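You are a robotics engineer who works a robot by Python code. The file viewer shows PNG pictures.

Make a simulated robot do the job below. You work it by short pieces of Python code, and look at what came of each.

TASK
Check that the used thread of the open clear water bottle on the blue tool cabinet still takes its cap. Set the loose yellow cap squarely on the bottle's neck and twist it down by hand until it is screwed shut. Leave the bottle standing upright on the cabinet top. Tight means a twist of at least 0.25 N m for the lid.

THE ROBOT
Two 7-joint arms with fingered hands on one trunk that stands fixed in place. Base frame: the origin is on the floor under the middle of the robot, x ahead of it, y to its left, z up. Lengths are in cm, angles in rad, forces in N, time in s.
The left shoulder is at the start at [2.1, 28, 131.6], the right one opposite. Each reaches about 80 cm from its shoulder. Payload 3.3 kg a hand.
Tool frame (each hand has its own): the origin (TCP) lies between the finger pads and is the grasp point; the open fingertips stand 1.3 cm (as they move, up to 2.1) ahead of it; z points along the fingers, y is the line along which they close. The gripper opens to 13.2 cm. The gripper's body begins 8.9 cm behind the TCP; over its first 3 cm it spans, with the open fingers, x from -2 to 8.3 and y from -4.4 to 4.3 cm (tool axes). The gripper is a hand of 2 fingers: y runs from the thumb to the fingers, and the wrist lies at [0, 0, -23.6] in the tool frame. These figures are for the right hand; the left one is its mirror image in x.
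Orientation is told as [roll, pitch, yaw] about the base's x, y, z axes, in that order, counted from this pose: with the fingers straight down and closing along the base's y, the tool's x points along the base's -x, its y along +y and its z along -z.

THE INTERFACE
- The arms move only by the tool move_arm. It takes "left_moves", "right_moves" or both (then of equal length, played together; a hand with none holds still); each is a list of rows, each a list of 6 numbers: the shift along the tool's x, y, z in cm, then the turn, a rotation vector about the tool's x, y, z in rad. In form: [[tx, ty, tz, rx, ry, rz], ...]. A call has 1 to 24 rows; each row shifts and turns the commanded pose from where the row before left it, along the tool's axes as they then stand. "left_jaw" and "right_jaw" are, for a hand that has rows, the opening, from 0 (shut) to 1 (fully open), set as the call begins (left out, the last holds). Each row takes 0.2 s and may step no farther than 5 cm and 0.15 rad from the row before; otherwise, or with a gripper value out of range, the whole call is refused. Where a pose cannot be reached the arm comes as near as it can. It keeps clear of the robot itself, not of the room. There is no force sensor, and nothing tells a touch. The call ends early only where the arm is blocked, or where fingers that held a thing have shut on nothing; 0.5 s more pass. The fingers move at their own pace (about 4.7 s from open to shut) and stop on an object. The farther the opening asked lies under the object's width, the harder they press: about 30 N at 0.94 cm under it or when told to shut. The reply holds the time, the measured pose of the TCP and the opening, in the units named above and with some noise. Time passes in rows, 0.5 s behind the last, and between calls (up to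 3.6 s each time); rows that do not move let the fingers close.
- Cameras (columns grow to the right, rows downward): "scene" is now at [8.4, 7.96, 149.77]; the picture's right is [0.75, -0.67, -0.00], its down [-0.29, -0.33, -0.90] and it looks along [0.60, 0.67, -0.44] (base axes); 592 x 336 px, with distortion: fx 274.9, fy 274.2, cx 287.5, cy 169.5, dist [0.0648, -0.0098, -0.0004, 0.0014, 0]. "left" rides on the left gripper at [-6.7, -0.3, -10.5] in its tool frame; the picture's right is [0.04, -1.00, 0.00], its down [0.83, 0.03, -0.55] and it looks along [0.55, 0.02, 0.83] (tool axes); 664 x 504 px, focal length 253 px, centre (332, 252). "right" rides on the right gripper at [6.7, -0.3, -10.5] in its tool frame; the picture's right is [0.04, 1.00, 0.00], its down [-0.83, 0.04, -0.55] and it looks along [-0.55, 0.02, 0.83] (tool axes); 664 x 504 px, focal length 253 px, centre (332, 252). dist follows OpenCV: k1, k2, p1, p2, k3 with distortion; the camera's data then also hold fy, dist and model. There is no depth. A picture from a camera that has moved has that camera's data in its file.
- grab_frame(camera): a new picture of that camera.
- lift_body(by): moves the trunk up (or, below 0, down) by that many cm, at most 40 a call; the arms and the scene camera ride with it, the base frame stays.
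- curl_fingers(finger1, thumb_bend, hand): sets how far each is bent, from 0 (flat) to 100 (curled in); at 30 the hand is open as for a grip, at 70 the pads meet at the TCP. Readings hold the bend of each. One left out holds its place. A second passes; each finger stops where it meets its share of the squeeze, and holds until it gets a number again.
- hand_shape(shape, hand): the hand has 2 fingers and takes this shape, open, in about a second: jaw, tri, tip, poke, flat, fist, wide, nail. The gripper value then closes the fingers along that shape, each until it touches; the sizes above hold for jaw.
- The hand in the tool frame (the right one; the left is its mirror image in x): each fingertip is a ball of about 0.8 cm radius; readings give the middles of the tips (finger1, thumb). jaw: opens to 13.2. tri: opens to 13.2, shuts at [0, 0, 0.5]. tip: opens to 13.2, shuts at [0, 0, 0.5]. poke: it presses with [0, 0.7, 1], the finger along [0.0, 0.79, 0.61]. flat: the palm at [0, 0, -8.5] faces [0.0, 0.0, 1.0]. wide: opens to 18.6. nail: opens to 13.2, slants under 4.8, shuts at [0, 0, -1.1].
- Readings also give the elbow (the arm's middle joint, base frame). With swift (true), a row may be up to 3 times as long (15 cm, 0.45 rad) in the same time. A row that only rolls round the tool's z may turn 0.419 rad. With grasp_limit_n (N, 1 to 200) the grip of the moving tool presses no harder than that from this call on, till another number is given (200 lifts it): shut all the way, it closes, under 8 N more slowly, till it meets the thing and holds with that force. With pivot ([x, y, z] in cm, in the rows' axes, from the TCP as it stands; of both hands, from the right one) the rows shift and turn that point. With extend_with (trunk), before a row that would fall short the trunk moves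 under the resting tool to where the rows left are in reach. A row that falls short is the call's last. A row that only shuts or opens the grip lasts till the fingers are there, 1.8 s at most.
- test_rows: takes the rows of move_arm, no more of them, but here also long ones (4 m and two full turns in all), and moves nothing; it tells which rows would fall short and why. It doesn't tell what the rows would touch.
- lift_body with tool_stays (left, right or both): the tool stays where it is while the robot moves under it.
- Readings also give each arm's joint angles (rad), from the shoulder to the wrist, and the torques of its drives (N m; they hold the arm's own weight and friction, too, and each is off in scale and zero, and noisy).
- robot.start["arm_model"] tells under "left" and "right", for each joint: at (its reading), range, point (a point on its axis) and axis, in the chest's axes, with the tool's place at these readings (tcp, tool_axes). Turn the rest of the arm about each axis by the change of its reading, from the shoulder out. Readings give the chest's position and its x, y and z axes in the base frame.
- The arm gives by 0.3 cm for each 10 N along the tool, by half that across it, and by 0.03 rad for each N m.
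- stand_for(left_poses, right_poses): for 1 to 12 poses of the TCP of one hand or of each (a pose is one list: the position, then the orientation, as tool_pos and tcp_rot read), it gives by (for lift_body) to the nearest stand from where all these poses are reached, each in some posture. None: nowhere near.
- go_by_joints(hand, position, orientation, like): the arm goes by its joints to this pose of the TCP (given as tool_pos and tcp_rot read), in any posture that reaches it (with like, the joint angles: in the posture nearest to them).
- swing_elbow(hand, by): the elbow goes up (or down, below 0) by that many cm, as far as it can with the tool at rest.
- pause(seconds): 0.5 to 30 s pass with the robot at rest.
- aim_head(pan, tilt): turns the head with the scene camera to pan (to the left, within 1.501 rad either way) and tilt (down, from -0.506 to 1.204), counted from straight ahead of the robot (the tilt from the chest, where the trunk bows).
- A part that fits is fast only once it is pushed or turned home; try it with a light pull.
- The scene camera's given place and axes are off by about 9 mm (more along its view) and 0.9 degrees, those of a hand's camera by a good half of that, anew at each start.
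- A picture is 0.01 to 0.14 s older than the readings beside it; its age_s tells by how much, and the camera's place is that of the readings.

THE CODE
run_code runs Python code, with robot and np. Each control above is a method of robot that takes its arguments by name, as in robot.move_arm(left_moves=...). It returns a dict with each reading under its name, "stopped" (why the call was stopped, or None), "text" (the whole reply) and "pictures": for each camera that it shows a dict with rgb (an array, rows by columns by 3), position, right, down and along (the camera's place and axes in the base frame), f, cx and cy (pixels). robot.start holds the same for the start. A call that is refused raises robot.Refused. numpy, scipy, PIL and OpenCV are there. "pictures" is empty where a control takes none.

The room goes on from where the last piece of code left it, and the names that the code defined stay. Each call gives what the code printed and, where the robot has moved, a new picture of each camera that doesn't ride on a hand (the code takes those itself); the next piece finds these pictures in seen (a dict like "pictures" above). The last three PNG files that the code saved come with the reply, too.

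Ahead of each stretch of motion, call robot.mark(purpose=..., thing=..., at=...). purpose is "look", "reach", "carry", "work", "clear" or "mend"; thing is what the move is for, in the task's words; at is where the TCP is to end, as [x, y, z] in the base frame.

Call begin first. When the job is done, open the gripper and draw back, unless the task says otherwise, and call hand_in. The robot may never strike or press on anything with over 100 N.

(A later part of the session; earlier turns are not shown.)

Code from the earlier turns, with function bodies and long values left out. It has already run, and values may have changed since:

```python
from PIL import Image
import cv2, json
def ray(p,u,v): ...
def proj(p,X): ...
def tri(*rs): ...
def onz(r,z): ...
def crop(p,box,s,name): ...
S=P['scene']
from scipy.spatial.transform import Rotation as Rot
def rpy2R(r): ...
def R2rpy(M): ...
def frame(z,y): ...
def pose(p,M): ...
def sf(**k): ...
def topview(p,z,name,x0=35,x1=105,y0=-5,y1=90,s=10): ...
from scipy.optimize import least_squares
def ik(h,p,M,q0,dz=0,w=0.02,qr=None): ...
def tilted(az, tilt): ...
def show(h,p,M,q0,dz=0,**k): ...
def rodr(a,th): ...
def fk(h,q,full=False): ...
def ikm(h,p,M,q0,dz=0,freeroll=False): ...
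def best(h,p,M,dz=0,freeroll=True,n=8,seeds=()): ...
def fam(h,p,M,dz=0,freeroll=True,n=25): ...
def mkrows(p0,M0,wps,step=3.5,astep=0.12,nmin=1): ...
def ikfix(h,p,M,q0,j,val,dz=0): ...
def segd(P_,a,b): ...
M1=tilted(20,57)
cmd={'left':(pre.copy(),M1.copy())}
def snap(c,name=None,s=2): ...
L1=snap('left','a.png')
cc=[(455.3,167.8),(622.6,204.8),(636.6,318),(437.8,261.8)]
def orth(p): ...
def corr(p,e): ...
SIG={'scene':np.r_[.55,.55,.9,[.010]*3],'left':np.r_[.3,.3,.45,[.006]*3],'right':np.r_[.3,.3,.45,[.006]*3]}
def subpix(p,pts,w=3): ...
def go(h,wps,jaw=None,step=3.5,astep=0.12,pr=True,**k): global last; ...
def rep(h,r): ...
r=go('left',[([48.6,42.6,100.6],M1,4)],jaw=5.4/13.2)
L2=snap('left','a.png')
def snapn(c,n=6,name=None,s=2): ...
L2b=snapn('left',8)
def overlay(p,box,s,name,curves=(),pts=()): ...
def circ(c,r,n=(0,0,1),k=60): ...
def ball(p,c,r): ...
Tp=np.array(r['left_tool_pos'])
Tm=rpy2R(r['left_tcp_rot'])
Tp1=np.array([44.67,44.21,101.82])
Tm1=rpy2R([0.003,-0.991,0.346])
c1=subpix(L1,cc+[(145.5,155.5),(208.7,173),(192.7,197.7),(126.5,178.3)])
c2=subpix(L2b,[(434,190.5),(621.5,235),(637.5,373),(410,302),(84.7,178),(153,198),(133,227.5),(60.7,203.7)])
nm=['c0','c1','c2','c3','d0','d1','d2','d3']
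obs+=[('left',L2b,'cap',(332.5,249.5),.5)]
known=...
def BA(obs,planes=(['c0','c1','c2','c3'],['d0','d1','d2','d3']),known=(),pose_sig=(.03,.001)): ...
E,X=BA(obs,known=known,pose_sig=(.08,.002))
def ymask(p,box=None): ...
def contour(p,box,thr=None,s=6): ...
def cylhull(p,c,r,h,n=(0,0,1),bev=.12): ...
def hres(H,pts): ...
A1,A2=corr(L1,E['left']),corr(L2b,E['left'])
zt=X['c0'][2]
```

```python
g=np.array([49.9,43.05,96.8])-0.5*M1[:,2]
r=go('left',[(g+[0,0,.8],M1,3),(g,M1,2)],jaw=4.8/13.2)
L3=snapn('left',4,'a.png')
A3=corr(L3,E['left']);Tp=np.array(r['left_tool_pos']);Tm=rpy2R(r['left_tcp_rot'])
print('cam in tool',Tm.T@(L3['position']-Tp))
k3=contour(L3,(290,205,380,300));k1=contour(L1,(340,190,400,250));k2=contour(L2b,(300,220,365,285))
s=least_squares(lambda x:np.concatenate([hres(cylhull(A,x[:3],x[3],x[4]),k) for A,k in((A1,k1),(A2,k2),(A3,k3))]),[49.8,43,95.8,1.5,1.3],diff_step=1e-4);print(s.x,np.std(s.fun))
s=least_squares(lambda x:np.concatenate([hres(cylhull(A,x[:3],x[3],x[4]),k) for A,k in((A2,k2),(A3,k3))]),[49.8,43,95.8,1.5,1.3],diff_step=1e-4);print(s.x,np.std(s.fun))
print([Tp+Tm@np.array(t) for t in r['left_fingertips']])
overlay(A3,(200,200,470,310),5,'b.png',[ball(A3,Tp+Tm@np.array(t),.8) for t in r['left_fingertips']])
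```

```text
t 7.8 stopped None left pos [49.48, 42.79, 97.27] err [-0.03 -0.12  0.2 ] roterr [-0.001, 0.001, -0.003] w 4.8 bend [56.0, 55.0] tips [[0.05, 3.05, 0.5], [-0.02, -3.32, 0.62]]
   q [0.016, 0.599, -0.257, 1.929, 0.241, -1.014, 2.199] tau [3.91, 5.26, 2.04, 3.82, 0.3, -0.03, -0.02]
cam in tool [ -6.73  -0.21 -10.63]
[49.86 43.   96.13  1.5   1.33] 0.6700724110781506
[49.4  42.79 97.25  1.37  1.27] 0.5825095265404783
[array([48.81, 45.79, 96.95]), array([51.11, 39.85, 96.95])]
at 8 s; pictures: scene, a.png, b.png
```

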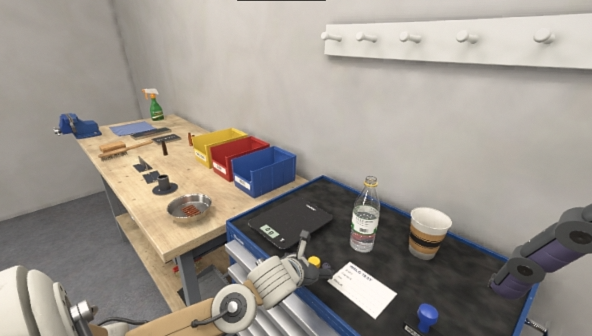

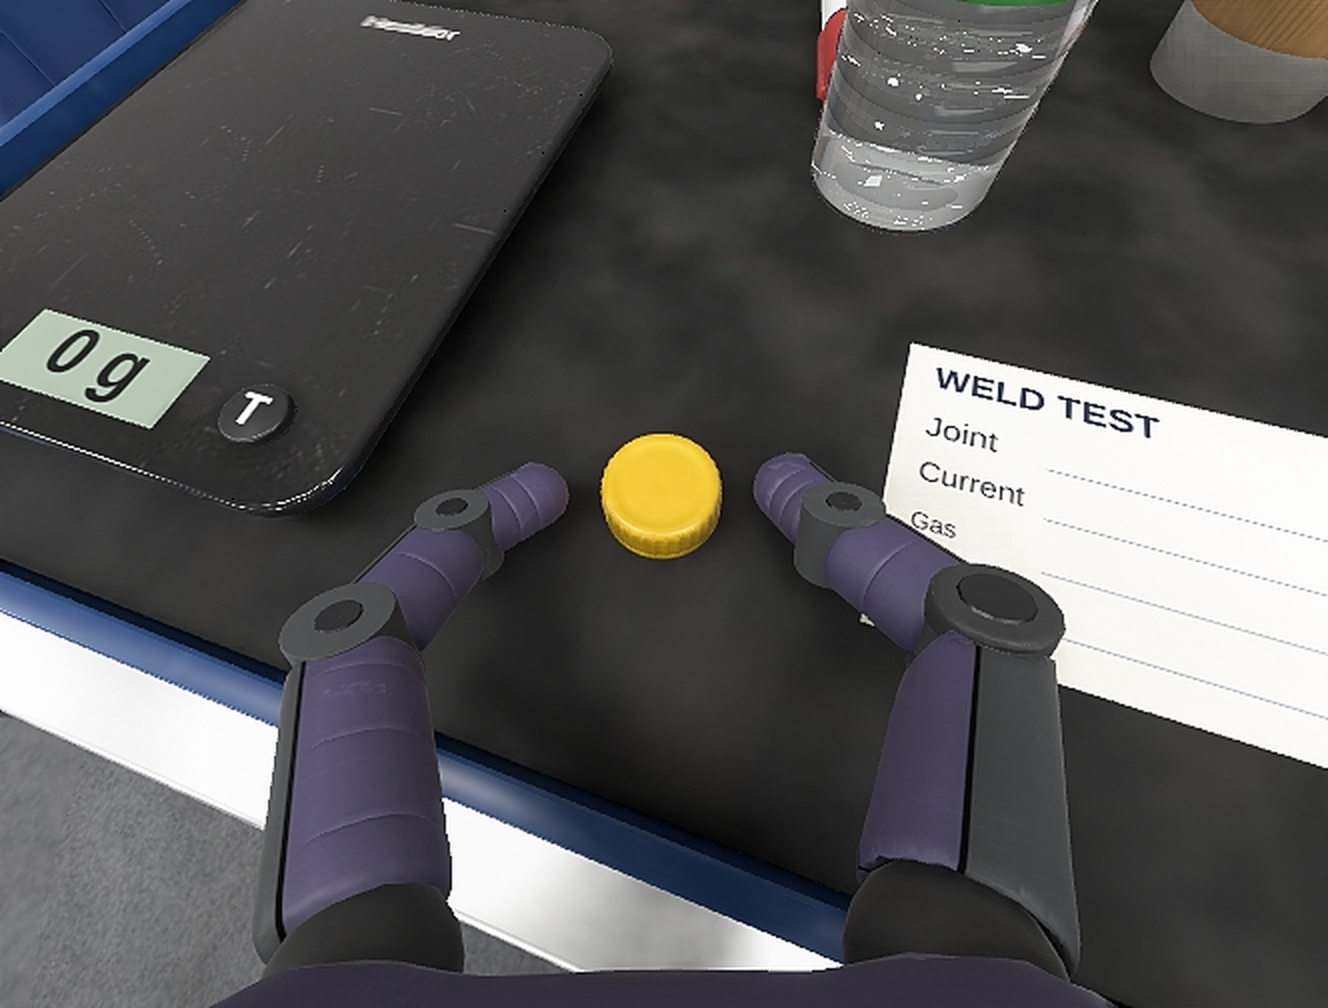

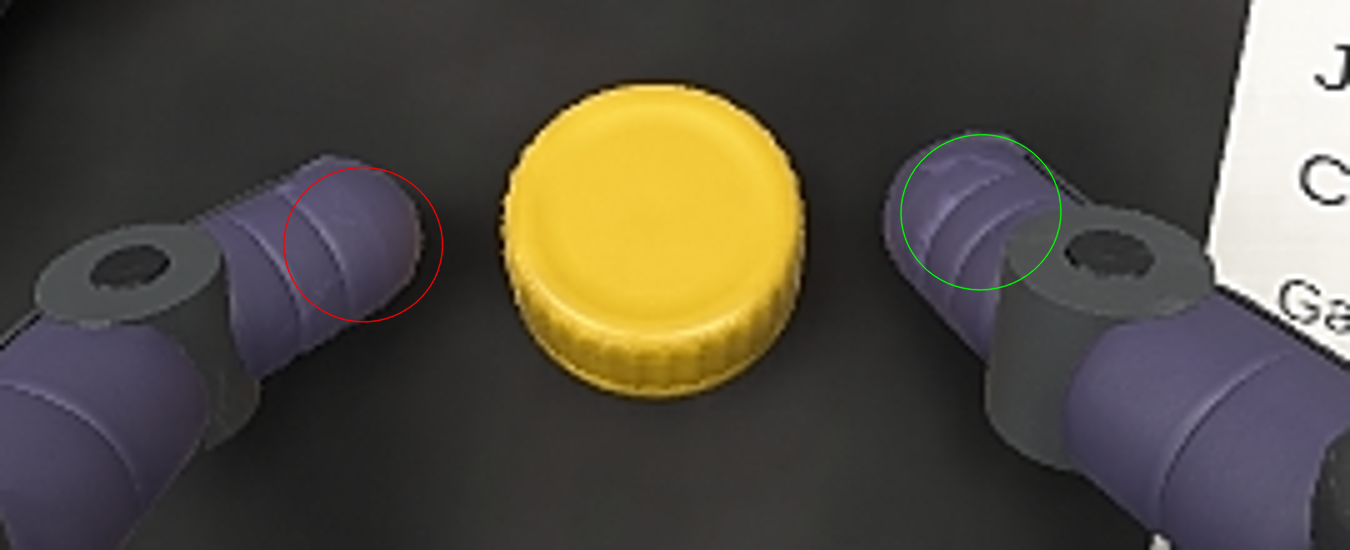

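```python
g2=g+[0,0,.24]
r=go('left',[(g2,M1,1),(g2,M1,7)],jaw=0,grasp_limit_n=12)
L4=snapn('left',4);crop(L4,(240,190,430,310),6,'a.png')
```

```text
t 9.5 stopped None left pos [49.56, 42.85, 97.27] err [ 0.05 -0.06 -0.04] roterr [-0.0, 0.004, -0.0] w 2.76 bend [62.0, 62.0] tips [[0.0, 2.07, 0.58], [-0.02, -2.14, 0.46]]
   q [0.017, 0.599, -0.253, 1.936, 0.234, -1.026, 2.199] tau [5.11, 6.4, 3.2, 6.17, 0.71, 0.46, 0.04]
at 10 s; pictures: scene, a.png
```

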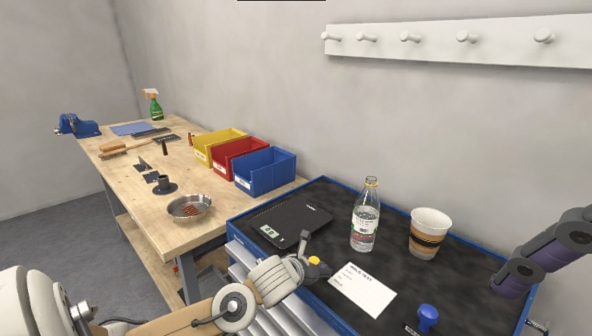

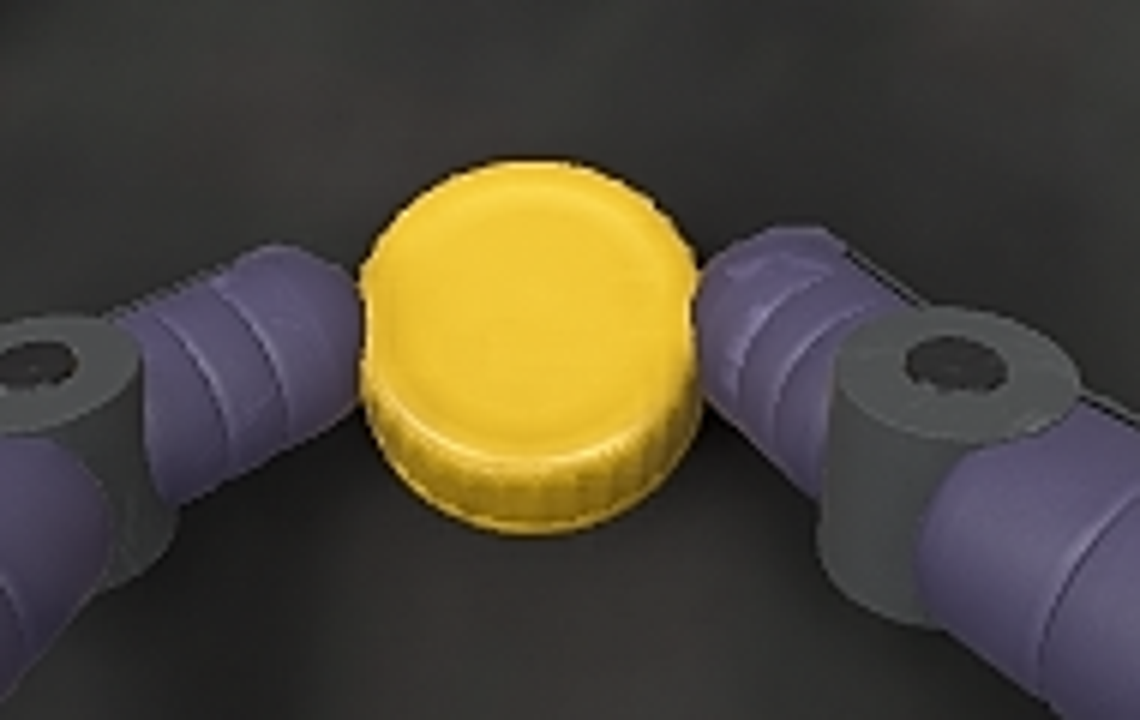

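```python
zt=96.1
SC=corr(S,E['scene'])
def axis_dist(p,uv,xy):
    o,d=ray(p,*uv);d2=d[:2]/np.linalg.norm(d[:2]);w=np.array(xy)-o[:2];t=(w@d2)/np.linalg.norm(d[:2])
    return d2[0]*w[1]-d2[1]*w[0],o[2]+t*d[2]
# base arc (front) and side points
for A,base,side in((A1,[(390+168/6,600/6),(390+220/6,690/6),(390+300/6,740/6),(390+390/6,758/6),(390+480/6,737/6),(390+550/6,685/6)],[(390+320/6,20/6),(390+290/6,140/6),(390+965/6,5/6),(390+830/6,235/6)]),
                    (A2,[(396,114),(404,131),(418,138.5),(436,142),(452,139.5),(464,132)],[(417,5),(411,40),(538,2),(512,50)]),
                    (A3,[(406,84),(416,103),(432,112),(452,116),(472,112),(487,103)],[])):
    Q=np.array([onz(ray(A,u-.5,v-.5),zt+.3)[:2] for u,v in base])
    s=least_squares(lambda x:np.r_[np.linalg.norm(Q-x[:2],axis=1)-x[2],[abs(axis_dist(A,(u-.5,v-.5),x[:2])[0])-x[3] for u,v in side],.3*(x[3]-x[2]-.1)],[65,40,2.8,3]);print(s.x,s.fun,[axis_dist(A,uv,s.x[:2])[1].round(1) for uv in side])
bx=s.x[:2]
print('neck top',axis_dist(SC,(370.8,178),bx),'ring',axis_dist(SC,(370.3,183),bx),'label top',axis_dist(SC,(366,212),bx),'base',axis_dist(SC,(361.2,244),bx))
```

```text
[64.89 39.07  3.02  3.23] [ 0.05 -0.08  0.02  0.08 -0.05 -0.03  0.02 -0.03  0.02  0.01  0.03] [np.float64(103.4), np.float64(102.2), np.float64(104.4), np.float64(102.4)]
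[64.78 38.97  3.07  3.19] [ 0.    0.06 -0.02 -0.01 -0.01 -0.01  0.03 -0.06  0.01  0.02  0.01] [np.float64(103.5), np.float64(101.7), np.float64(104.5), np.float64(102.2)]
[64.87 39.07  3.    3.1 ] [ 0.   -0.01  0.    0.04 -0.06  0.02  0.  ] []
neck top (np.float64(0.24676442549570865), np.float64(117.11053595106901)) ring (np.float64(0.30709951777981104), np.float64(115.70631740030805)) label top (np.float64(0.3175321902715318), np.float64(106.97044085552291)) base (np.float64(0.27805094529700725), np.float64(96.15928210425562))
at 10 s; pictures: none, as the robot has not moved
```

```python
B=np.array([64.85,39.05])
q=np.array(last['left_joint angles'])
for az in (20,35,45,50,55,60,40,20,0,-20,-30,-35,-40):
    M=tilted(az,57);p=np.r_[B,117.6]-.5*M[:,2]
    q=show('left',p,M,q,qr=q);print('   az',az)
M2=tilted(52,57)
w1=np.array([50.3,41.8,104]);w2=np.r_[B,122.5]-7*np.array([np.cos(.9),np.sin(.9),0])
rows=mkrows(*cmd['left'],[(w1,M1,2),(w2,M2,6),(np.r_[B,120]-.5*M2[:,2],M2,2)]+[(np.r_[B,117.6]-.5*tilted(a,57)[:,2],tilted(a,57),1) for a in np.linspace(52,-34,12)])
print(w2,robot.test_rows(left_moves=rows)['text'])
```

```text
left [ 64.46  38.91 117.87] q [ 0.83  0.32 -0.22  1.55  0.03 -1.41  2.  ] err 0.00 margin 0.59 elbow [ 24.4   36.47 114.86]
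   az 20
left [ 64.51  38.81 117.87] q [ 1.02  0.42 -0.67  1.41  0.22 -1.54  2.33] err 0.00 margin 0.46 elbow [ 26.46  38.13 119.19]
   az 35
left [ 64.55  38.75 117.87] q [ 1.15  0.38 -0.87  1.25  0.29 -1.63  2.49] err 0.00 margin 0.38 elbow [ 28.21  36.64 121.88]
   az 45
left [ 64.58  38.73 117.87] q [ 1.21  0.33 -0.93  1.14  0.31 -1.66  2.55] err 0.00 margin 0.35 elbow [ 29.04  35.31 123.08]
   az 50
left [ 64.61  38.71 117.87] q [ 1.26  0.28 -0.98  1.01  0.32 -1.68  2.61] err 0.00 margin 0.33 elbow [ 29.79  33.6  124.25]
   az 55
left [ 64.64  38.69 117.87] q [ 1.31  0.2  -1.01  0.85  0.32 -1.68  2.67] err 0.00 margin 0.33 elbow [ 30.45  31.45 125.49]
   az 60
left [ 64.53  38.78 117.87] q [ 1.09  0.41 -0.77  1.34  0.23 -1.59  2.44] err 0.00 margin 0.42 elbow [ 27.32  37.66 120.6 ]
   az 40
left [ 64.46  38.91 117.87] q [ 0.83  0.33 -0.21  1.55 -0.07 -1.41  2.1 ] err 0.00 margin 0.59 elbow [ 24.37  36.91 115.05]
   az 20
left [ 64.43  39.05 117.87] q [ 0.87  0.05  0.48  1.51 -0.61 -1.38  1.71] err 0.00 margin 0.46 elbow [ 25.75  30.78 114.78]
   az 0
left [ 64.46  39.19 117.87] q [ 1.14  0.02  1.01  1.2  -0.98 -1.53  1.36] err 0.00 margin 0.43 elbow [ 29.01  31.04 120.75]
   az -20
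left [ 64.49  39.26 117.87] q [ 1.23  0.13  1.11  0.94 -1.01 -1.57  1.22] err 0.00 margin 0.43 elbow [ 29.36  34.31 123.3 ]
   az -30
left [ 64.51  39.29 117.87] q [ 1.27  0.21  1.11  0.78 -0.97 -1.57  1.12] err 0.00 margin 0.44 elbow [ 29.12  36.43 124.5 ]
   az -35
left [ 64.53  39.32 117.87] q [ 1.31  0.29  1.09  0.59 -0.87 -1.54  0.98] err 0.00 margin 0.47 elbow [ 28.66  38.68 125.93]
   az -40
[ 60.5   33.57 122.5 ] every row is in reach
left fingertips at the last pose, as now bent (base frame): [[66.0, 40.8, 117.6], [63.6, 37.4, 117.6]]
at 10 s; pictures: scene
```

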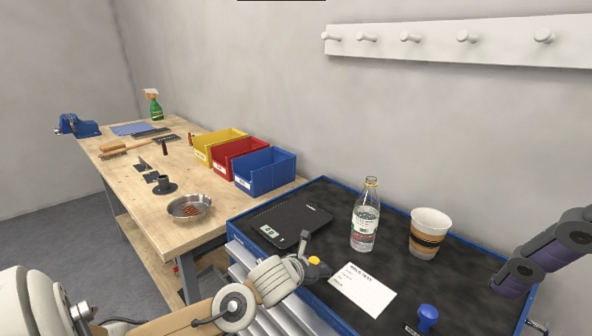

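```python
M2=tilted(50,57);u2=np.array([np.cos(np.radians(50)),np.sin(np.radians(50)),0])
w2=np.r_[B,121]-6*u2
def bez(pts,n,ease=True):
    out=[]
    for i in range(1,n+1):
        s=i/n
        if ease: s=.5*s+.5*(3*s*s-2*s**3)
        Q=[np.array(p,float) for p in pts]
        while len(Q)>1: Q=[a+(b-a)*s for a,b in zip(Q,Q[1:])]
        out.append((s,Q[0]))
    return out
wps=[(p,tilted(20+30*s,57),1) for s,p in bez([g2,g2+[0,0,10],[55,37,120],w2],12)]
robot.mark(purpose='carry',thing='yellow cap',at=[64.6,38.7,117.8])
r=go('left',wps)
L5=snapn('left',6,'a.png')
```

```text
t 12.4 stopped None left pos [61.19, 34.38, 120.9] err [ 0.2  -0.07 -0.1 ] roterr [-0.007, 0.002, 0.001] w 2.76 bend [62.0, 62.0] tips [[0.0, 2.07, 0.58], [-0.02, -2.14, 0.46]]
   q [1.276, 0.351, -1.073, 1.361, 0.435, -1.916, 2.522] tau [11.72, 0.89, 4.21, 2.88, 0.45, 0.38, -0.01]
at 12 s; pictures: scene, a.png
```

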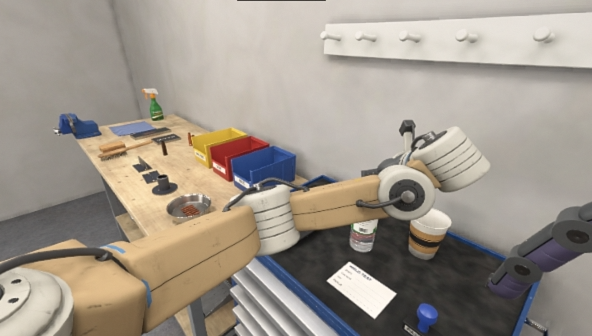

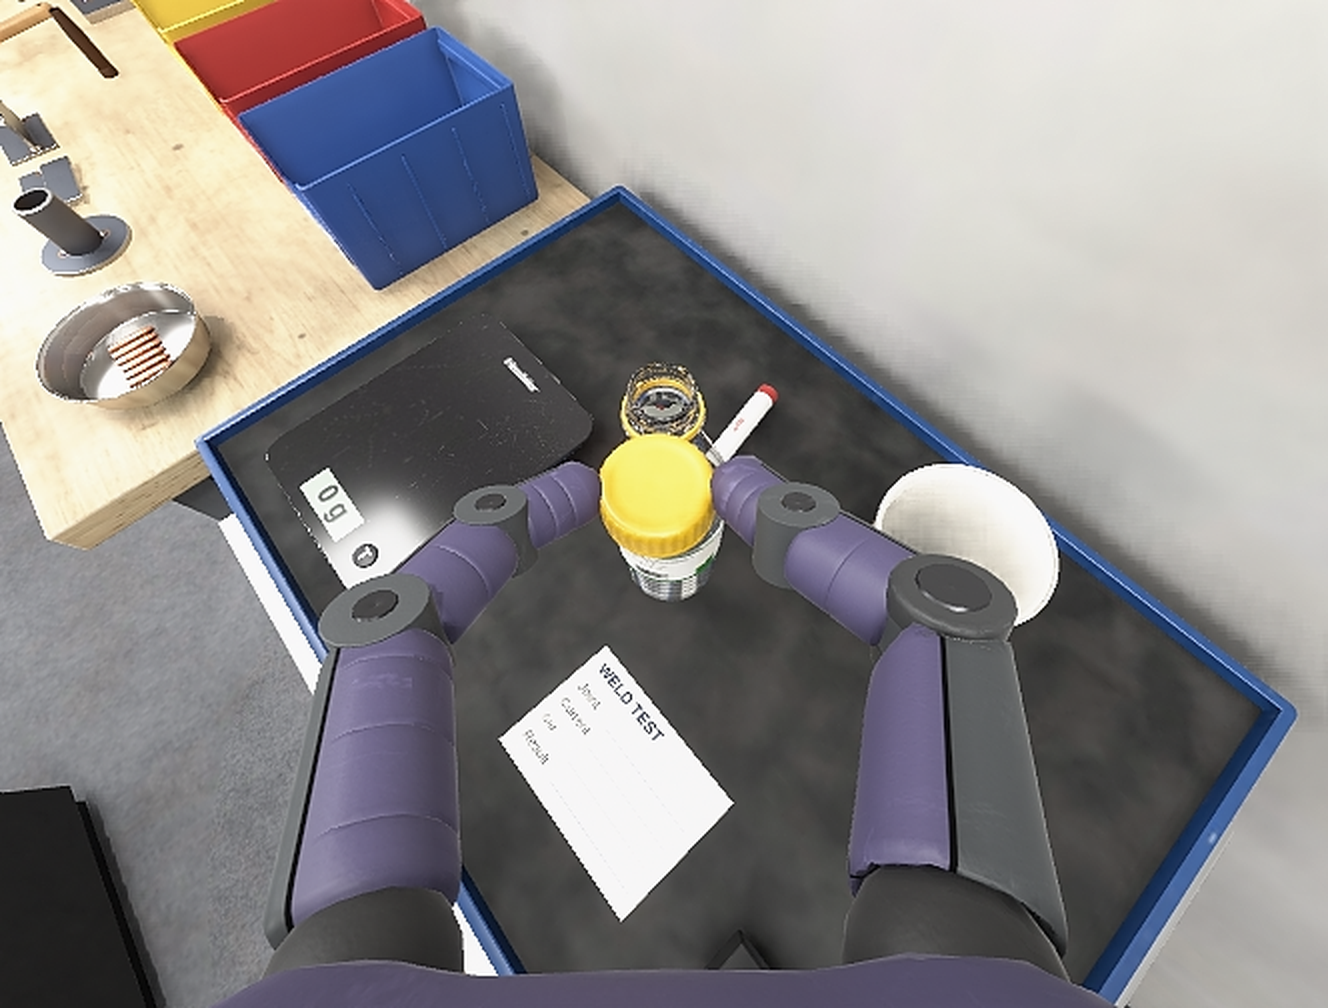

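```python
crop(L5,(285,170,380,305),8,'a.png')
crop(L5,(240,190,430,310),6,'b.png')
c5=subpix(L5,[(303,322.5),(366.5,401),(310.5,460),(249,369.3),(163,233.5),(181.5,264.5),(168.5,274),(149.5,242)])
c3=subpix(L3,[(455.5,171.3),(21.5,154.5),(104.5,179),(76,215)])
print(c5,c3)
obs2=obs+[('left',L5,n,a,.4) for n,a in zip(nm[:4],c5)]+[('left',L3,n,a,.35) for n,a in zip(['c0','d0','d1','d2'],c3)]
E,X=BA(obs2,known=known,pose_sig=(.05,.0015))
```

```text
[[302.58 322.2 ]
 [366.51 401.  ]
 [310.38 460.11]
 [248.93 369.25]
 [163.49 233.41]
 [181.5  264.5 ]
 [168.5  274.  ]
 [149.33 243.25]] [[454.96 171.26]
 [ 22.36 153.8 ]
 [104.67 178.46]
 [ 74.55 214.07]]
rms 0.5296555147261572 max 1.6613096111468297
scene [0.31 0.12 1.23] [-0.2   0.64  0.24]
left [ 0.05 -0.22 -0.06] [-0.13  0.17 -0.15]
right [ 0.38  0.05 -0.06] [-0.1   0.28 -0.25]
bl [87.54 72.75 97.06] +- [3.19 3.18 2.26]
c0 [57.51 37.37 96.  ] +- [0.08 0.07 0.11]
c1 [57.54 24.64 95.99] +- [0.1  0.09 0.11]
c2 [48.49 24.61 95.99] +- [0.09 0.09 0.11]
c3 [48.47 37.37 96.  ] +- [0.07 0.06 0.11]
cap [49.91 42.99 97.28] +- [0.1  0.07 0.19]
d0 [49.43 61.74 98.03] +- [0.1  0.2  0.16]
d1 [49.41 55.8  98.04] +- [0.09 0.15 0.16]
d2 [47.03 55.8  98.04] +- [0.08 0.15 0.16]
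d3 [47.05 61.74 98.03] +- [0.09 0.2  0.16]
fl [42.07 72.   97.39] +- [0.72 2.13 1.49]
at 12 s; pictures: a.png, b.png
```

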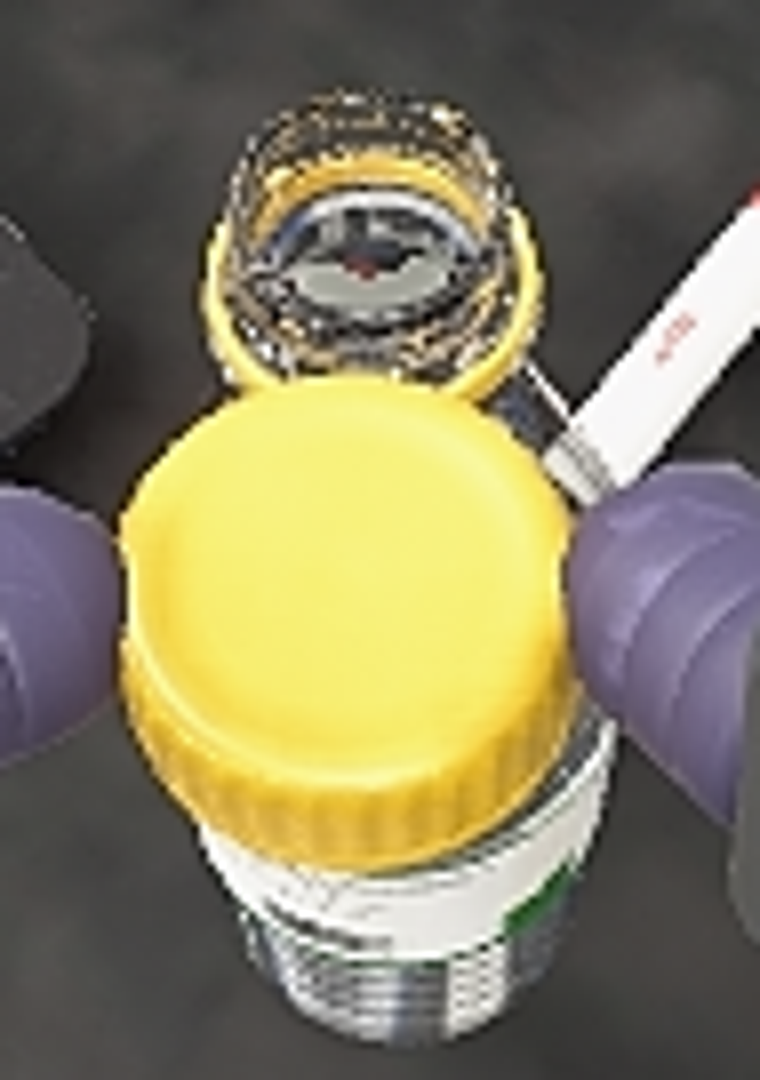

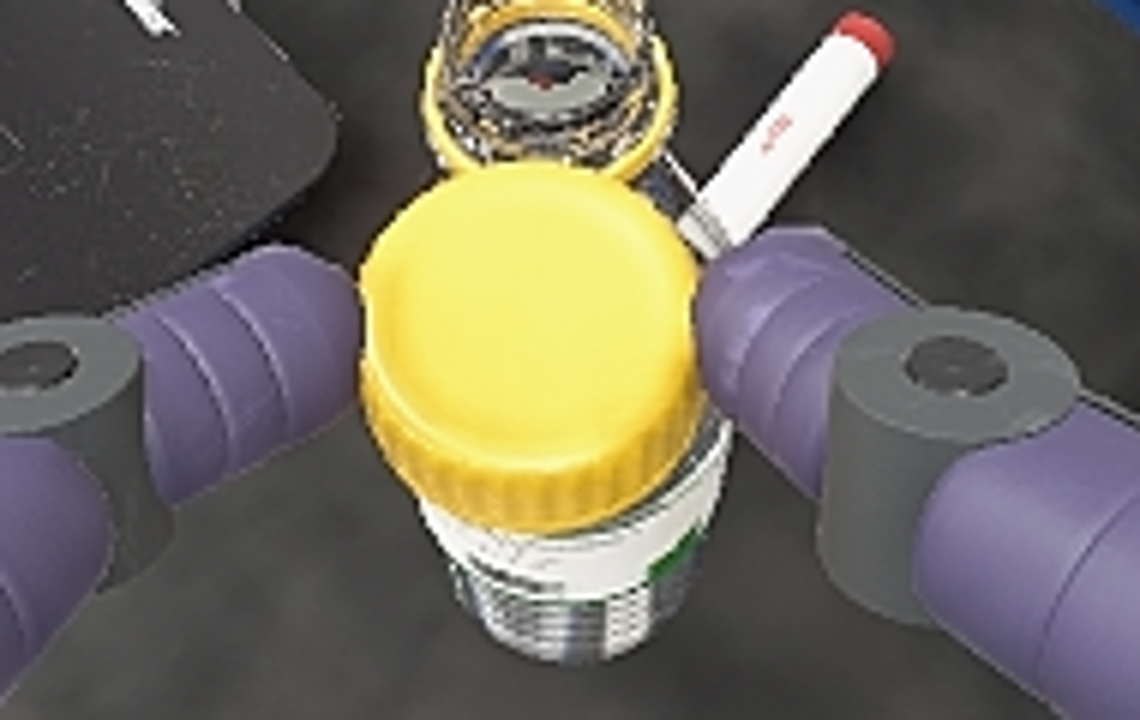

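```python
zt=95.98
A1,A2,A3,A4,A5=[corr(p,E['left']) for p in (L1,L2b,L3,L4,L5)];SC=corr(S,E['scene'])
k4=contour(L4,(290,205,380,300));k4=k4[(k4[:,1]<233)|(k4[:,1]>258)]
s=least_squares(lambda x:hres(cylhull(A4,[x[0],x[1],zt],x[2],x[3]),k4),[49.8,43,1.5,1.3],diff_step=1e-4);print('cap L4',s.x,np.std(s.fun));capfit=s.x
s=least_squares(lambda x:hres(cylhull(A3,[x[0],x[1],zt],x[2],x[3]),k3),[49.8,43,1.5,1.3],diff_step=1e-4);print('cap L3',s.x,np.std(s.fun));rc,hc=s.x[2:]
s=least_squares(lambda x:hres(cylhull(A4,[x[0],x[1],zt],rc,hc,[x[2]-1,x[3]-1,1]),k4),[49.8,43,1,1],diff_step=1e-3);print('cap L4 tilt',s.x,np.std(s.fun))
capcam=orth(A4).T@(np.r_[capfit[:2],zt]-A4['position']);ncam=orth(A4).T@[0,0,1]
capnow=A5['position']+orth(A5)@capcam;print('cap bottom now',capnow,'n',np.round(orth(A5)@ncam,3).tolist(),'rel cmd',capnow-w2)
for A,base,side in((A1,[(390+168/6,600/6),(390+220/6,690/6),(390+300/6,740/6),(390+390/6,758/6),(390+480/6,737/6),(390+550/6,685/6)],[(390+320/6,20/6),(390+290/6,140/6),(390+965/6,5/6),(390+830/6,235/6)]),
                    (A2,[(396,114),(404,131),(418,138.5),(436,142),(452,139.5),(464,132)],[(417,5),(411,40),(538,2),(512,50)]),
                    (A3,[(406,84),(416,103),(432,112),(452,116),(472,112),(487,103)],[])):
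    Q=np.array([onz(ray(A,u-.5,v-.5),zt+.3)[:2] for u,v in base])
    s=least_squares(lambda x:np.r_[np.linalg.norm(Q-x[:2],axis=1)-x[2],[abs(axis_dist(A,(u-.5,v-.5),x[:2])[0])-x[3] for u,v in side],.3*(x[3]-x[2]-.1)],[65,40,2.8,3]);print('bottle',s.x)
px=lambda a:np.array([285+a[0]/8-.5,170+a[1]/8-.5])
ring=[px(a) for a in [(218,225),(204,260),(200,295),(206,335),(228,383),(520,215),(540,255),(546,290),(538,330),(520,365),(485,398)]]
top=[px(a) for a in [(232,200),(245,150),(285,108),(370,88),(445,102),(490,145),(506,200)]]
for z in (115.2,115.5,115.8,116.1):
    Q=np.array([onz(ray(A5,*u),z)[:2] for u in ring]);s=least_squares(lambda x:np.linalg.norm(Q-x[:2],axis=1)-x[2],[65,39,1.5]);print('ring',z,s.x,np.std(s.fun).round(3),'scene',axis_dist(SC,(370.3,183),s.x[:2]))
for z in (116.6,116.9,117.2,117.5):
    Q=np.array([onz(ray(A5,*u),z)[:2] for u in top]);s=least_squares(lambda x:np.linalg.norm(Q-x[:2],axis=1)-x[2],[65,39,1.5]);print('top',z,s.x,np.std(s.fun).round(3))
```

```text
cap L4 [49.87 43.25  1.44  1.6 ] 0.6553649831354643
cap L3 [49.91 43.02  1.51  1.41] 0.4328505316378316
cap L4 tilt [49.96 43.33  0.92  0.87] 0.5196559100266971
cap bottom now [ 61.34  34.91 119.44] n [-0.002, 0.004, 1.0] rel cmd [ 0.35  0.45 -1.56]
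bottle [65.11 39.05  3.06  3.26]
bottle [64.97 38.97  3.1   3.23]
bottle [65.11 39.06  3.03  3.13]
ring 115.2 [65.24 39.33  1.73] 0.017 scene (np.float64(0.20135568668139925), np.float64(115.48890690487934))
ring 115.5 [65.11 39.18  1.7 ] 0.016 scene (np.float64(0.12376177721773374), np.float64(115.58521638022981))
ring 115.8 [64.99 39.02  1.67] 0.016 scene (np.float64(0.046167868187211525), np.float64(115.68152585455184))
ring 116.1 [64.87 38.86  1.64] 0.016 scene (np.float64(-0.031426041746932754), np.float64(115.77783533090897))
top 116.6 [65.3  39.38  1.29] 0.016
top 116.9 [65.16 39.21  1.26] 0.016
top 117.2 [65.03 39.04  1.24] 0.016
top 117.5 [64.89 38.87  1.21] 0.015
at 12 s; pictures: none, as the robot has not moved
```

```python
def cylpts(p,c,r,h,n=(0,0,1),bev=.12):
    n=np.array(n,float);n=n/np.linalg.norm(n);c=np.array(c,float)
    return proj(p,np.vstack([circ(c,r,n,180),circ(c+n*(h-bev),r,n,180),circ(c+n*h,r-bev,n,180)]))
def sres(Q,k,angs):
    D=np.stack([np.cos(angs),np.sin(angs)]);return (Q@D).max(0)-(k@D).max(0)
full=np.radians(np.arange(0,360,10));part=np.radians(np.r_[25:156:10,210:331:10])
k1=contour(L1,(340,190,400,250),60);k2=contour(L2b,(300,220,365,285),60);k3=contour(L3,(290,205,380,300),60);k4=contour(L4,(290,205,380,300),60)
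for A,k,an in((A1,k1,full),(A2,k2,full),(A3,k3,full),(A4,k4,part)):
    s=least_squares(lambda x:sres(cylpts(A,[x[0],x[1],zt],x[2],x[3]),k,an),[49.8,43,1.5,1.3]);print(s.x,np.std(s.fun))
capfit=s.x
capcam=orth(A4).T@(np.r_[capfit[:2],zt]-A4['position']);ncam=orth(A4).T@[0,0,1]
capnow=A5['position']+orth(A5)@capcam;nn=orth(A5)@ncam;print('cap bottom now',capnow,'rel cmd',capnow-w2,'rel read',capnow-r['left_tool_pos'])
N=np.array([65.03,39.06])
overlay(A5,(285,170,380,305),8,'a.png',[proj(A5,circ(np.r_[N,115.7],1.68)),proj(A5,circ(np.r_[N,117.2],1.24)),proj(A5,circ(capnow,capfit[2],nn)),proj(A5,circ(capnow+nn*capfit[3],capfit[2]-.12,nn)),proj(A5,circ(np.r_[N,zt+.3],3.05))])
overlay(SC,(340,165,400,260),10,'b.png',[proj(SC,circ(np.r_[N,115.7],1.68)),proj(SC,circ(np.r_[N,117.2],1.24)),proj(SC,circ(np.r_[N,zt+.3],3.05))])
```

```text
[49.99 43.05  1.55  1.29] 0.15567306011377077
[49.83 42.95  1.53  1.36] 0.10923975987374082
[49.91 43.01  1.53  1.4 ] 0.17983884724995702
[49.92 43.24  1.52  1.42] 0.2862669758376419
cap bottom now [ 61.39  34.92 119.44] rel cmd [ 0.39  0.47 -1.56] rel read [ 0.2   0.54 -1.46]
at 12 s; pictures: a.png, b.png
```

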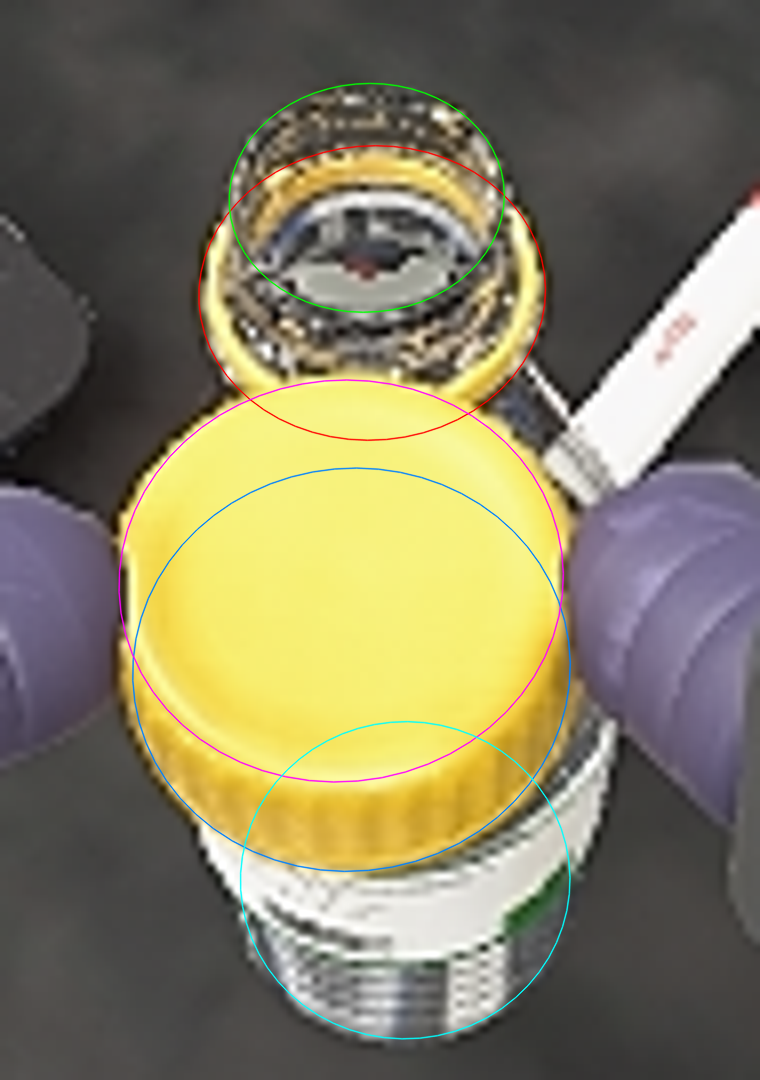

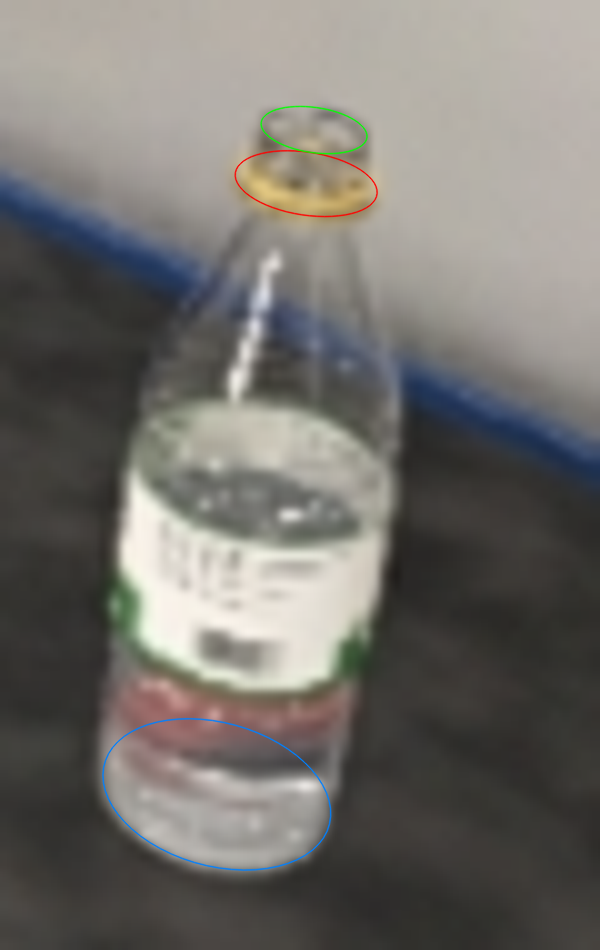

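```python
s=least_squares(lambda x:sres(cylpts(A4,[x[0],x[1],x[4]],1.53,1.4,[x[2],x[3],1]),k4,part),[49.8,43,0,0,zt]);print('tilt',s.x,np.std(s.fun))
s=least_squares(lambda x:sres(cylpts(A3,[x[0],x[1],x[4]],1.53,1.4,[x[2],x[3],1]),k3,part),[49.8,43,0,0,zt]);print('tilt ref',s.x,np.std(s.fun))
off=capnow-w2
w3=np.r_[N,117.8]-off
r=go('left',[(p,M2,1) for s,p in bez([w2,w3+[0,0,1.3],w3],6)])
def capstate():
    p=snapn('left',4);A=corr(p,E['left']);c=A['position']+orth(A)@capcam
    print('cap bottom',c,'off axis',c[:2]-N,'n',np.round(orth(A)@ncam,3).tolist());return p,A,c
L6,A6,c6=capstate()
cd=proj(A6,[X[n] for n in nm[:4]]);print(subpix(L6,cd[[0,1,3]])-cd[[0,1,3]], c5[:4]-proj(A5,[X[n] for n in nm[:4]]))
overlay(A6,(270,190,400,350),7,'a.png',[proj(A6,circ(np.r_[N,115.7],1.68)),proj(A6,circ(np.r_[N,117.2],1.24)),proj(A6,circ(np.r_[N,zt+.3],3.05))])
```

```text
tilt [49.95 43.29 -0.03 -0.09 95.96] 0.16968942596713626
tilt ref [49.9  43.02 -0.02 -0.05 96.03] 0.09819461747829282
t 14.4 stopped None left pos [64.76, 38.56, 119.17] err [ 0.12 -0.03 -0.19] roterr [-0.001, -0.0, -0.0] w 2.76 bend [62.0, 62.0] tips [[0.0, 2.07, 0.58], [-0.02, -2.14, 0.46]]
   q [1.239, 0.33, -0.963, 1.159, 0.421, -1.702, 2.45] tau [12.64, 0.65, 3.5, 3.55, 0.52, 0.35, 0.04]
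cap bottom [ 64.9   39.09 117.88] off axis [-0.13  0.03] n [-0.004, 0.0, 1.0]
[[-0.75  0.08]
 [-0.76  0.38]
 [-1.05  0.47]] [[-0.29 -0.35]
 [-0.28 -0.34]
 [-0.39 -0.44]
 [-0.37 -0.08]]
at 14 s; pictures: scene, a.png
```

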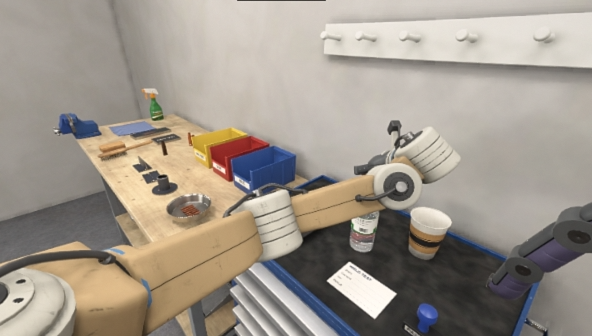

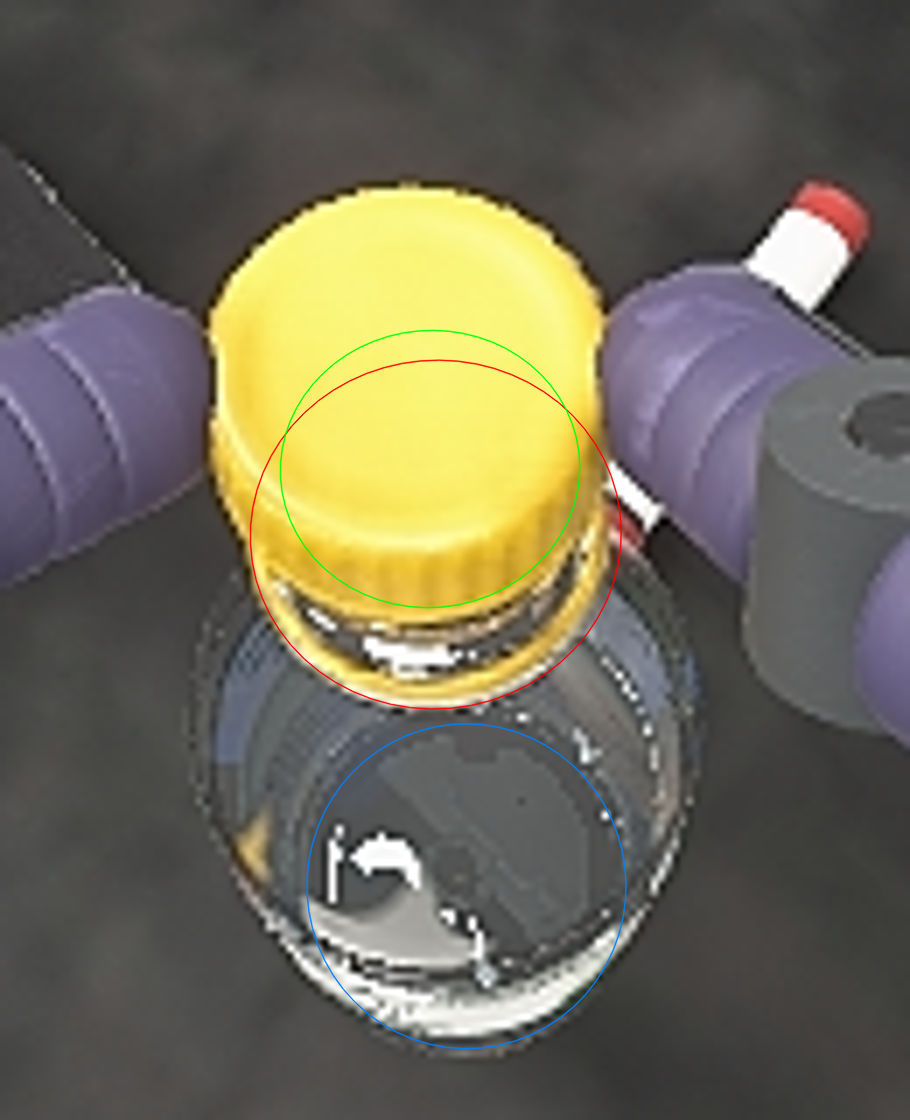

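```python
w4=w3+[.12,-.03,-1.35]
r=go('left',[(w3+[.12,-.03,-.35],M2,1),(w4,M2,4)])
L7,A7,c7=capstate()
overlay(A7,(270,190,400,350),7,'a.png',[proj(A7,circ(np.r_[N,115.7],1.68)),proj(A7,circ(c7,1.53)),proj(A7,circ(np.r_[N,zt+.3],3.05))])
```

```text
t 15.7 stopped None left pos [64.72, 38.47, 117.83] err [-0.04 -0.09 -0.18] roterr [-0.001, -0.0, -0.0] w 2.76 bend [62.0, 62.0] tips [[0.0, 2.07, 0.58], [-0.02, -2.14, 0.46]]
   q [1.216, 0.33, -0.974, 1.152, 0.433, -1.679, 2.461] tau [12.76, 0.37, 3.38, 3.31, 0.63, 0.39, 0.06]
cap bottom [ 64.82  39.12 116.38] off axis [-0.21  0.06] n [-0.003, -0.001, 1.0]
at 16 s; pictures: scene, a.png
```

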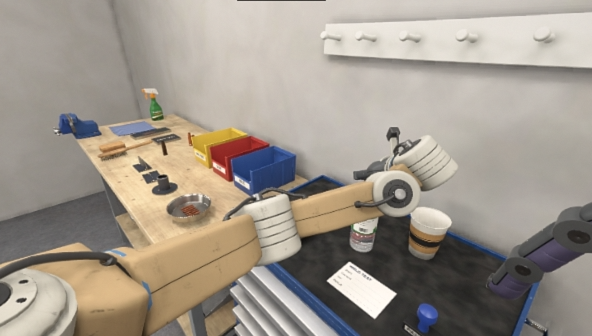

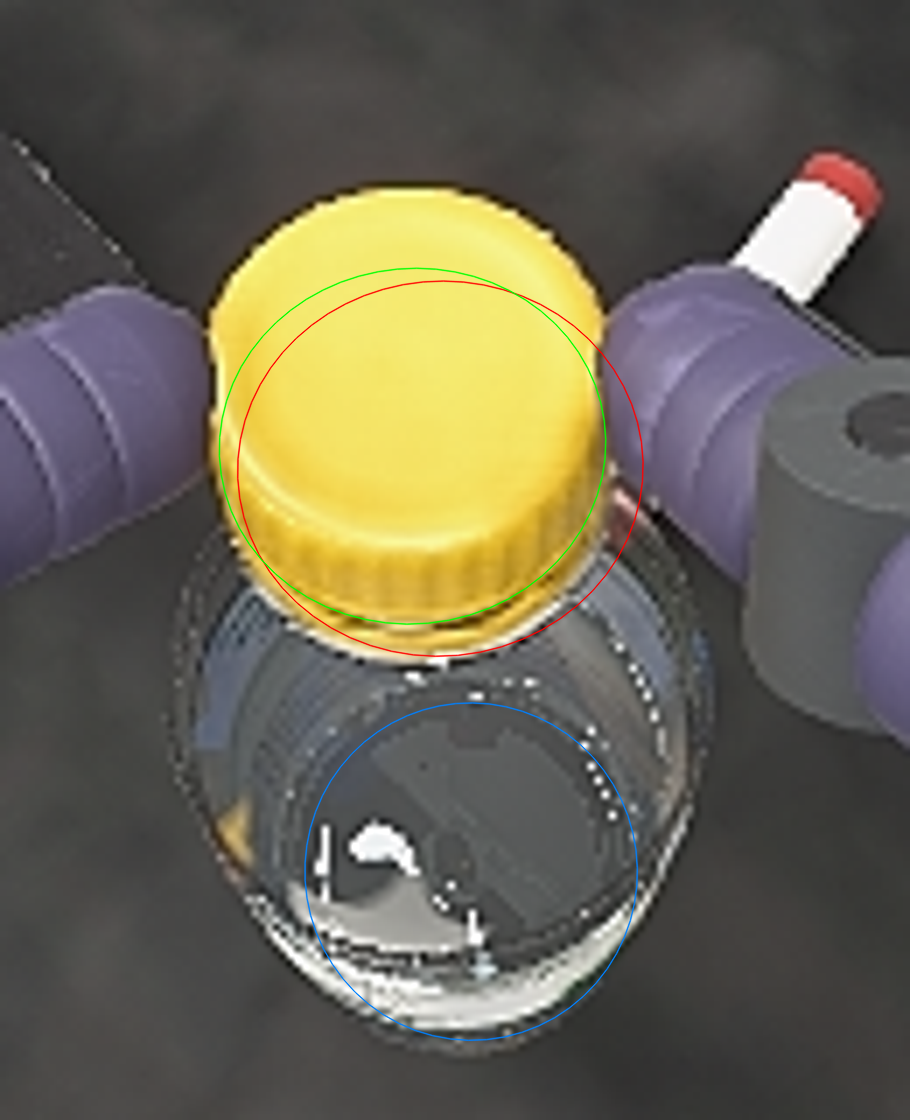

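```python
cd=proj(A7,[X[n] for n in nm[:4]]);print(subpix(L7,cd[[0,1,3]])-cd[[0,1,3]])
w5=w4+[.05,-.03,-.3]
r=go('left',[(w5,M2,2)])
L8,A8,c8=capstate()
cd=proj(A8,[X[n] for n in nm[:4]]);print(subpix(L8,cd[[0,1,3]])-cd[[0,1,3]])
overlay(A8,(270,190,400,350),7,'a.png',[proj(A8,circ(np.r_[N,115.7],1.68)),proj(A8,circ(c8,1.53)),proj(A8,circ(np.r_[N,zt+.3],3.05))])
```

```text
[[-1.78  0.94]
 [-2.6   1.01]
 [-1.9   0.53]]
t 16.6 stopped None left pos [64.75, 38.57, 117.85] err [-0.06  0.04  0.14] roterr [0.001, -0.002, 0.001] w 2.78 bend [62.0, 62.0] tips [[0.02, 2.19, 0.48], [-0.02, -2.14, 0.46]]
   q [1.215, 0.326, -0.974, 1.147, 0.433, -1.676, 2.463] tau [11.35, -0.11, 3.37, 2.7, 0.42, 0.21, 0.03]
cap bottom [ 64.92  38.97 116.35] off axis [-0.11 -0.09] n [-0.005, -0.001, 1.0]
[[-0.98  0.79]
 [-0.69  1.21]
 [-0.7   1.  ]]
at 17 s; pictures: scene, a.png
```

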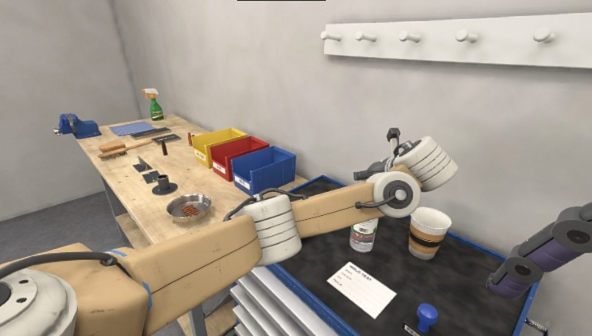

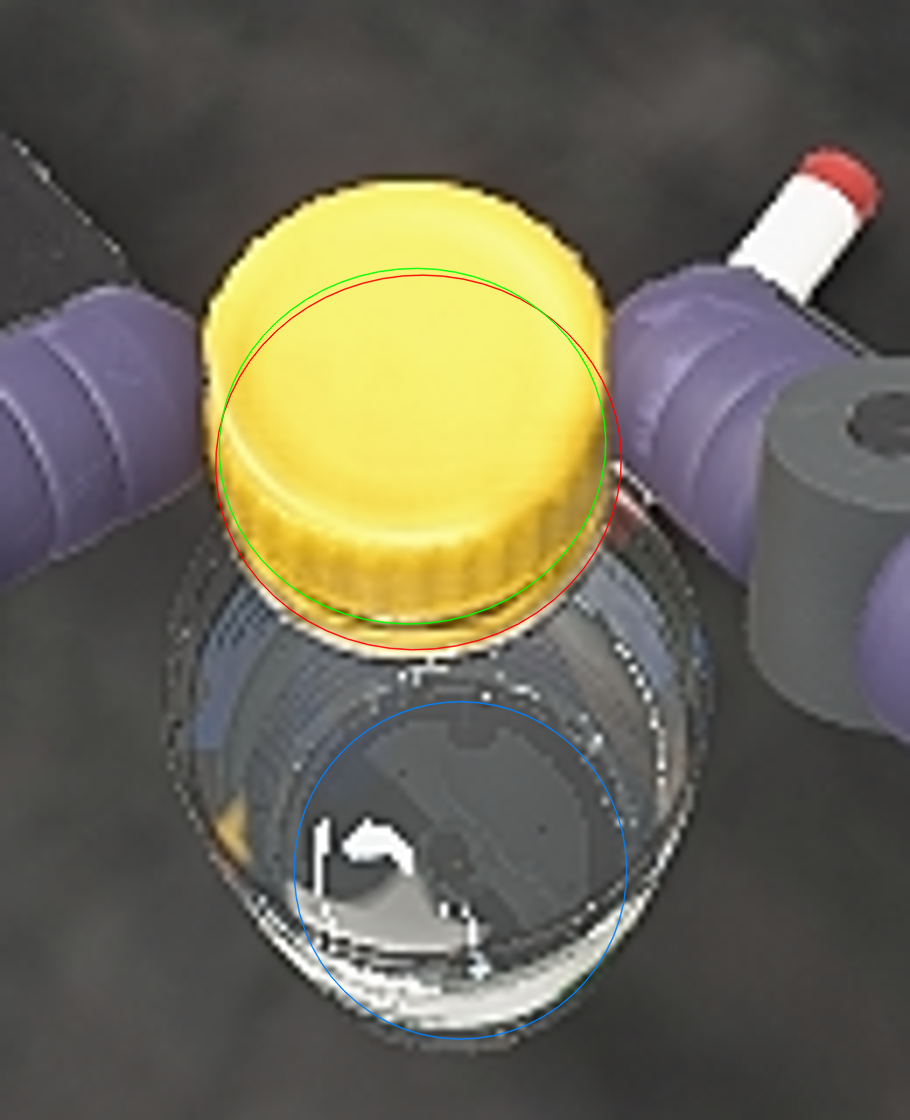

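```python
U=lambda a:np.array([np.cos(np.radians(a)),np.sin(np.radians(a)),0])
piv=w5+.45*U(50)
S1=snapn('scene',4)
wps=[]
for s,_ in bez([[0],[1]],16):
    a=50-80*s;wps.append((piv-.45*U(a)-[0,0,.07*s],tilted(a,57),1))
robot.mark(purpose='work',thing='yellow cap',at=[float(x) for x in wps[-1][0]])
r=go('left',wps)
L9,A9,c9=capstate()
S2=snapn('scene',4)
overlay(A9,(270,190,400,350),7,'a.png',[proj(A9,circ(np.r_[N,115.7],1.68)),proj(A9,circ(c9,1.53)),proj(A9,circ(np.r_[N,zt+.3],3.05))])
Image.fromarray(np.hstack([cv2.resize(p['rgb'][150:265,325:405],None,fx=8,fy=8,interpolation=cv2.INTER_CUBIC) for p in (S1,S2)])).save('b.png')
```

```text
t 20.2 stopped None left pos [64.71, 39.17, 117.68] err [0.   0.07 0.04] roterr [-0.0, -0.001, 0.002] w 2.7 bend [62.0, 62.0] tips [[-0.03, 2.07, 0.51], [-0.02, -2.14, 0.46]]
   q [1.236, 0.033, 1.14, 1.087, -0.75, -1.651, 0.953] tau [11.49, 1.5, -2.9, 3.27, -0.38, 0.19, 0.04]
cap bottom [ 65.29  39.15 116.15] off axis [0.26 0.09] n [-0.004, 0.003, 1.0]
at 20 s; pictures: scene, a.png, b.png
```

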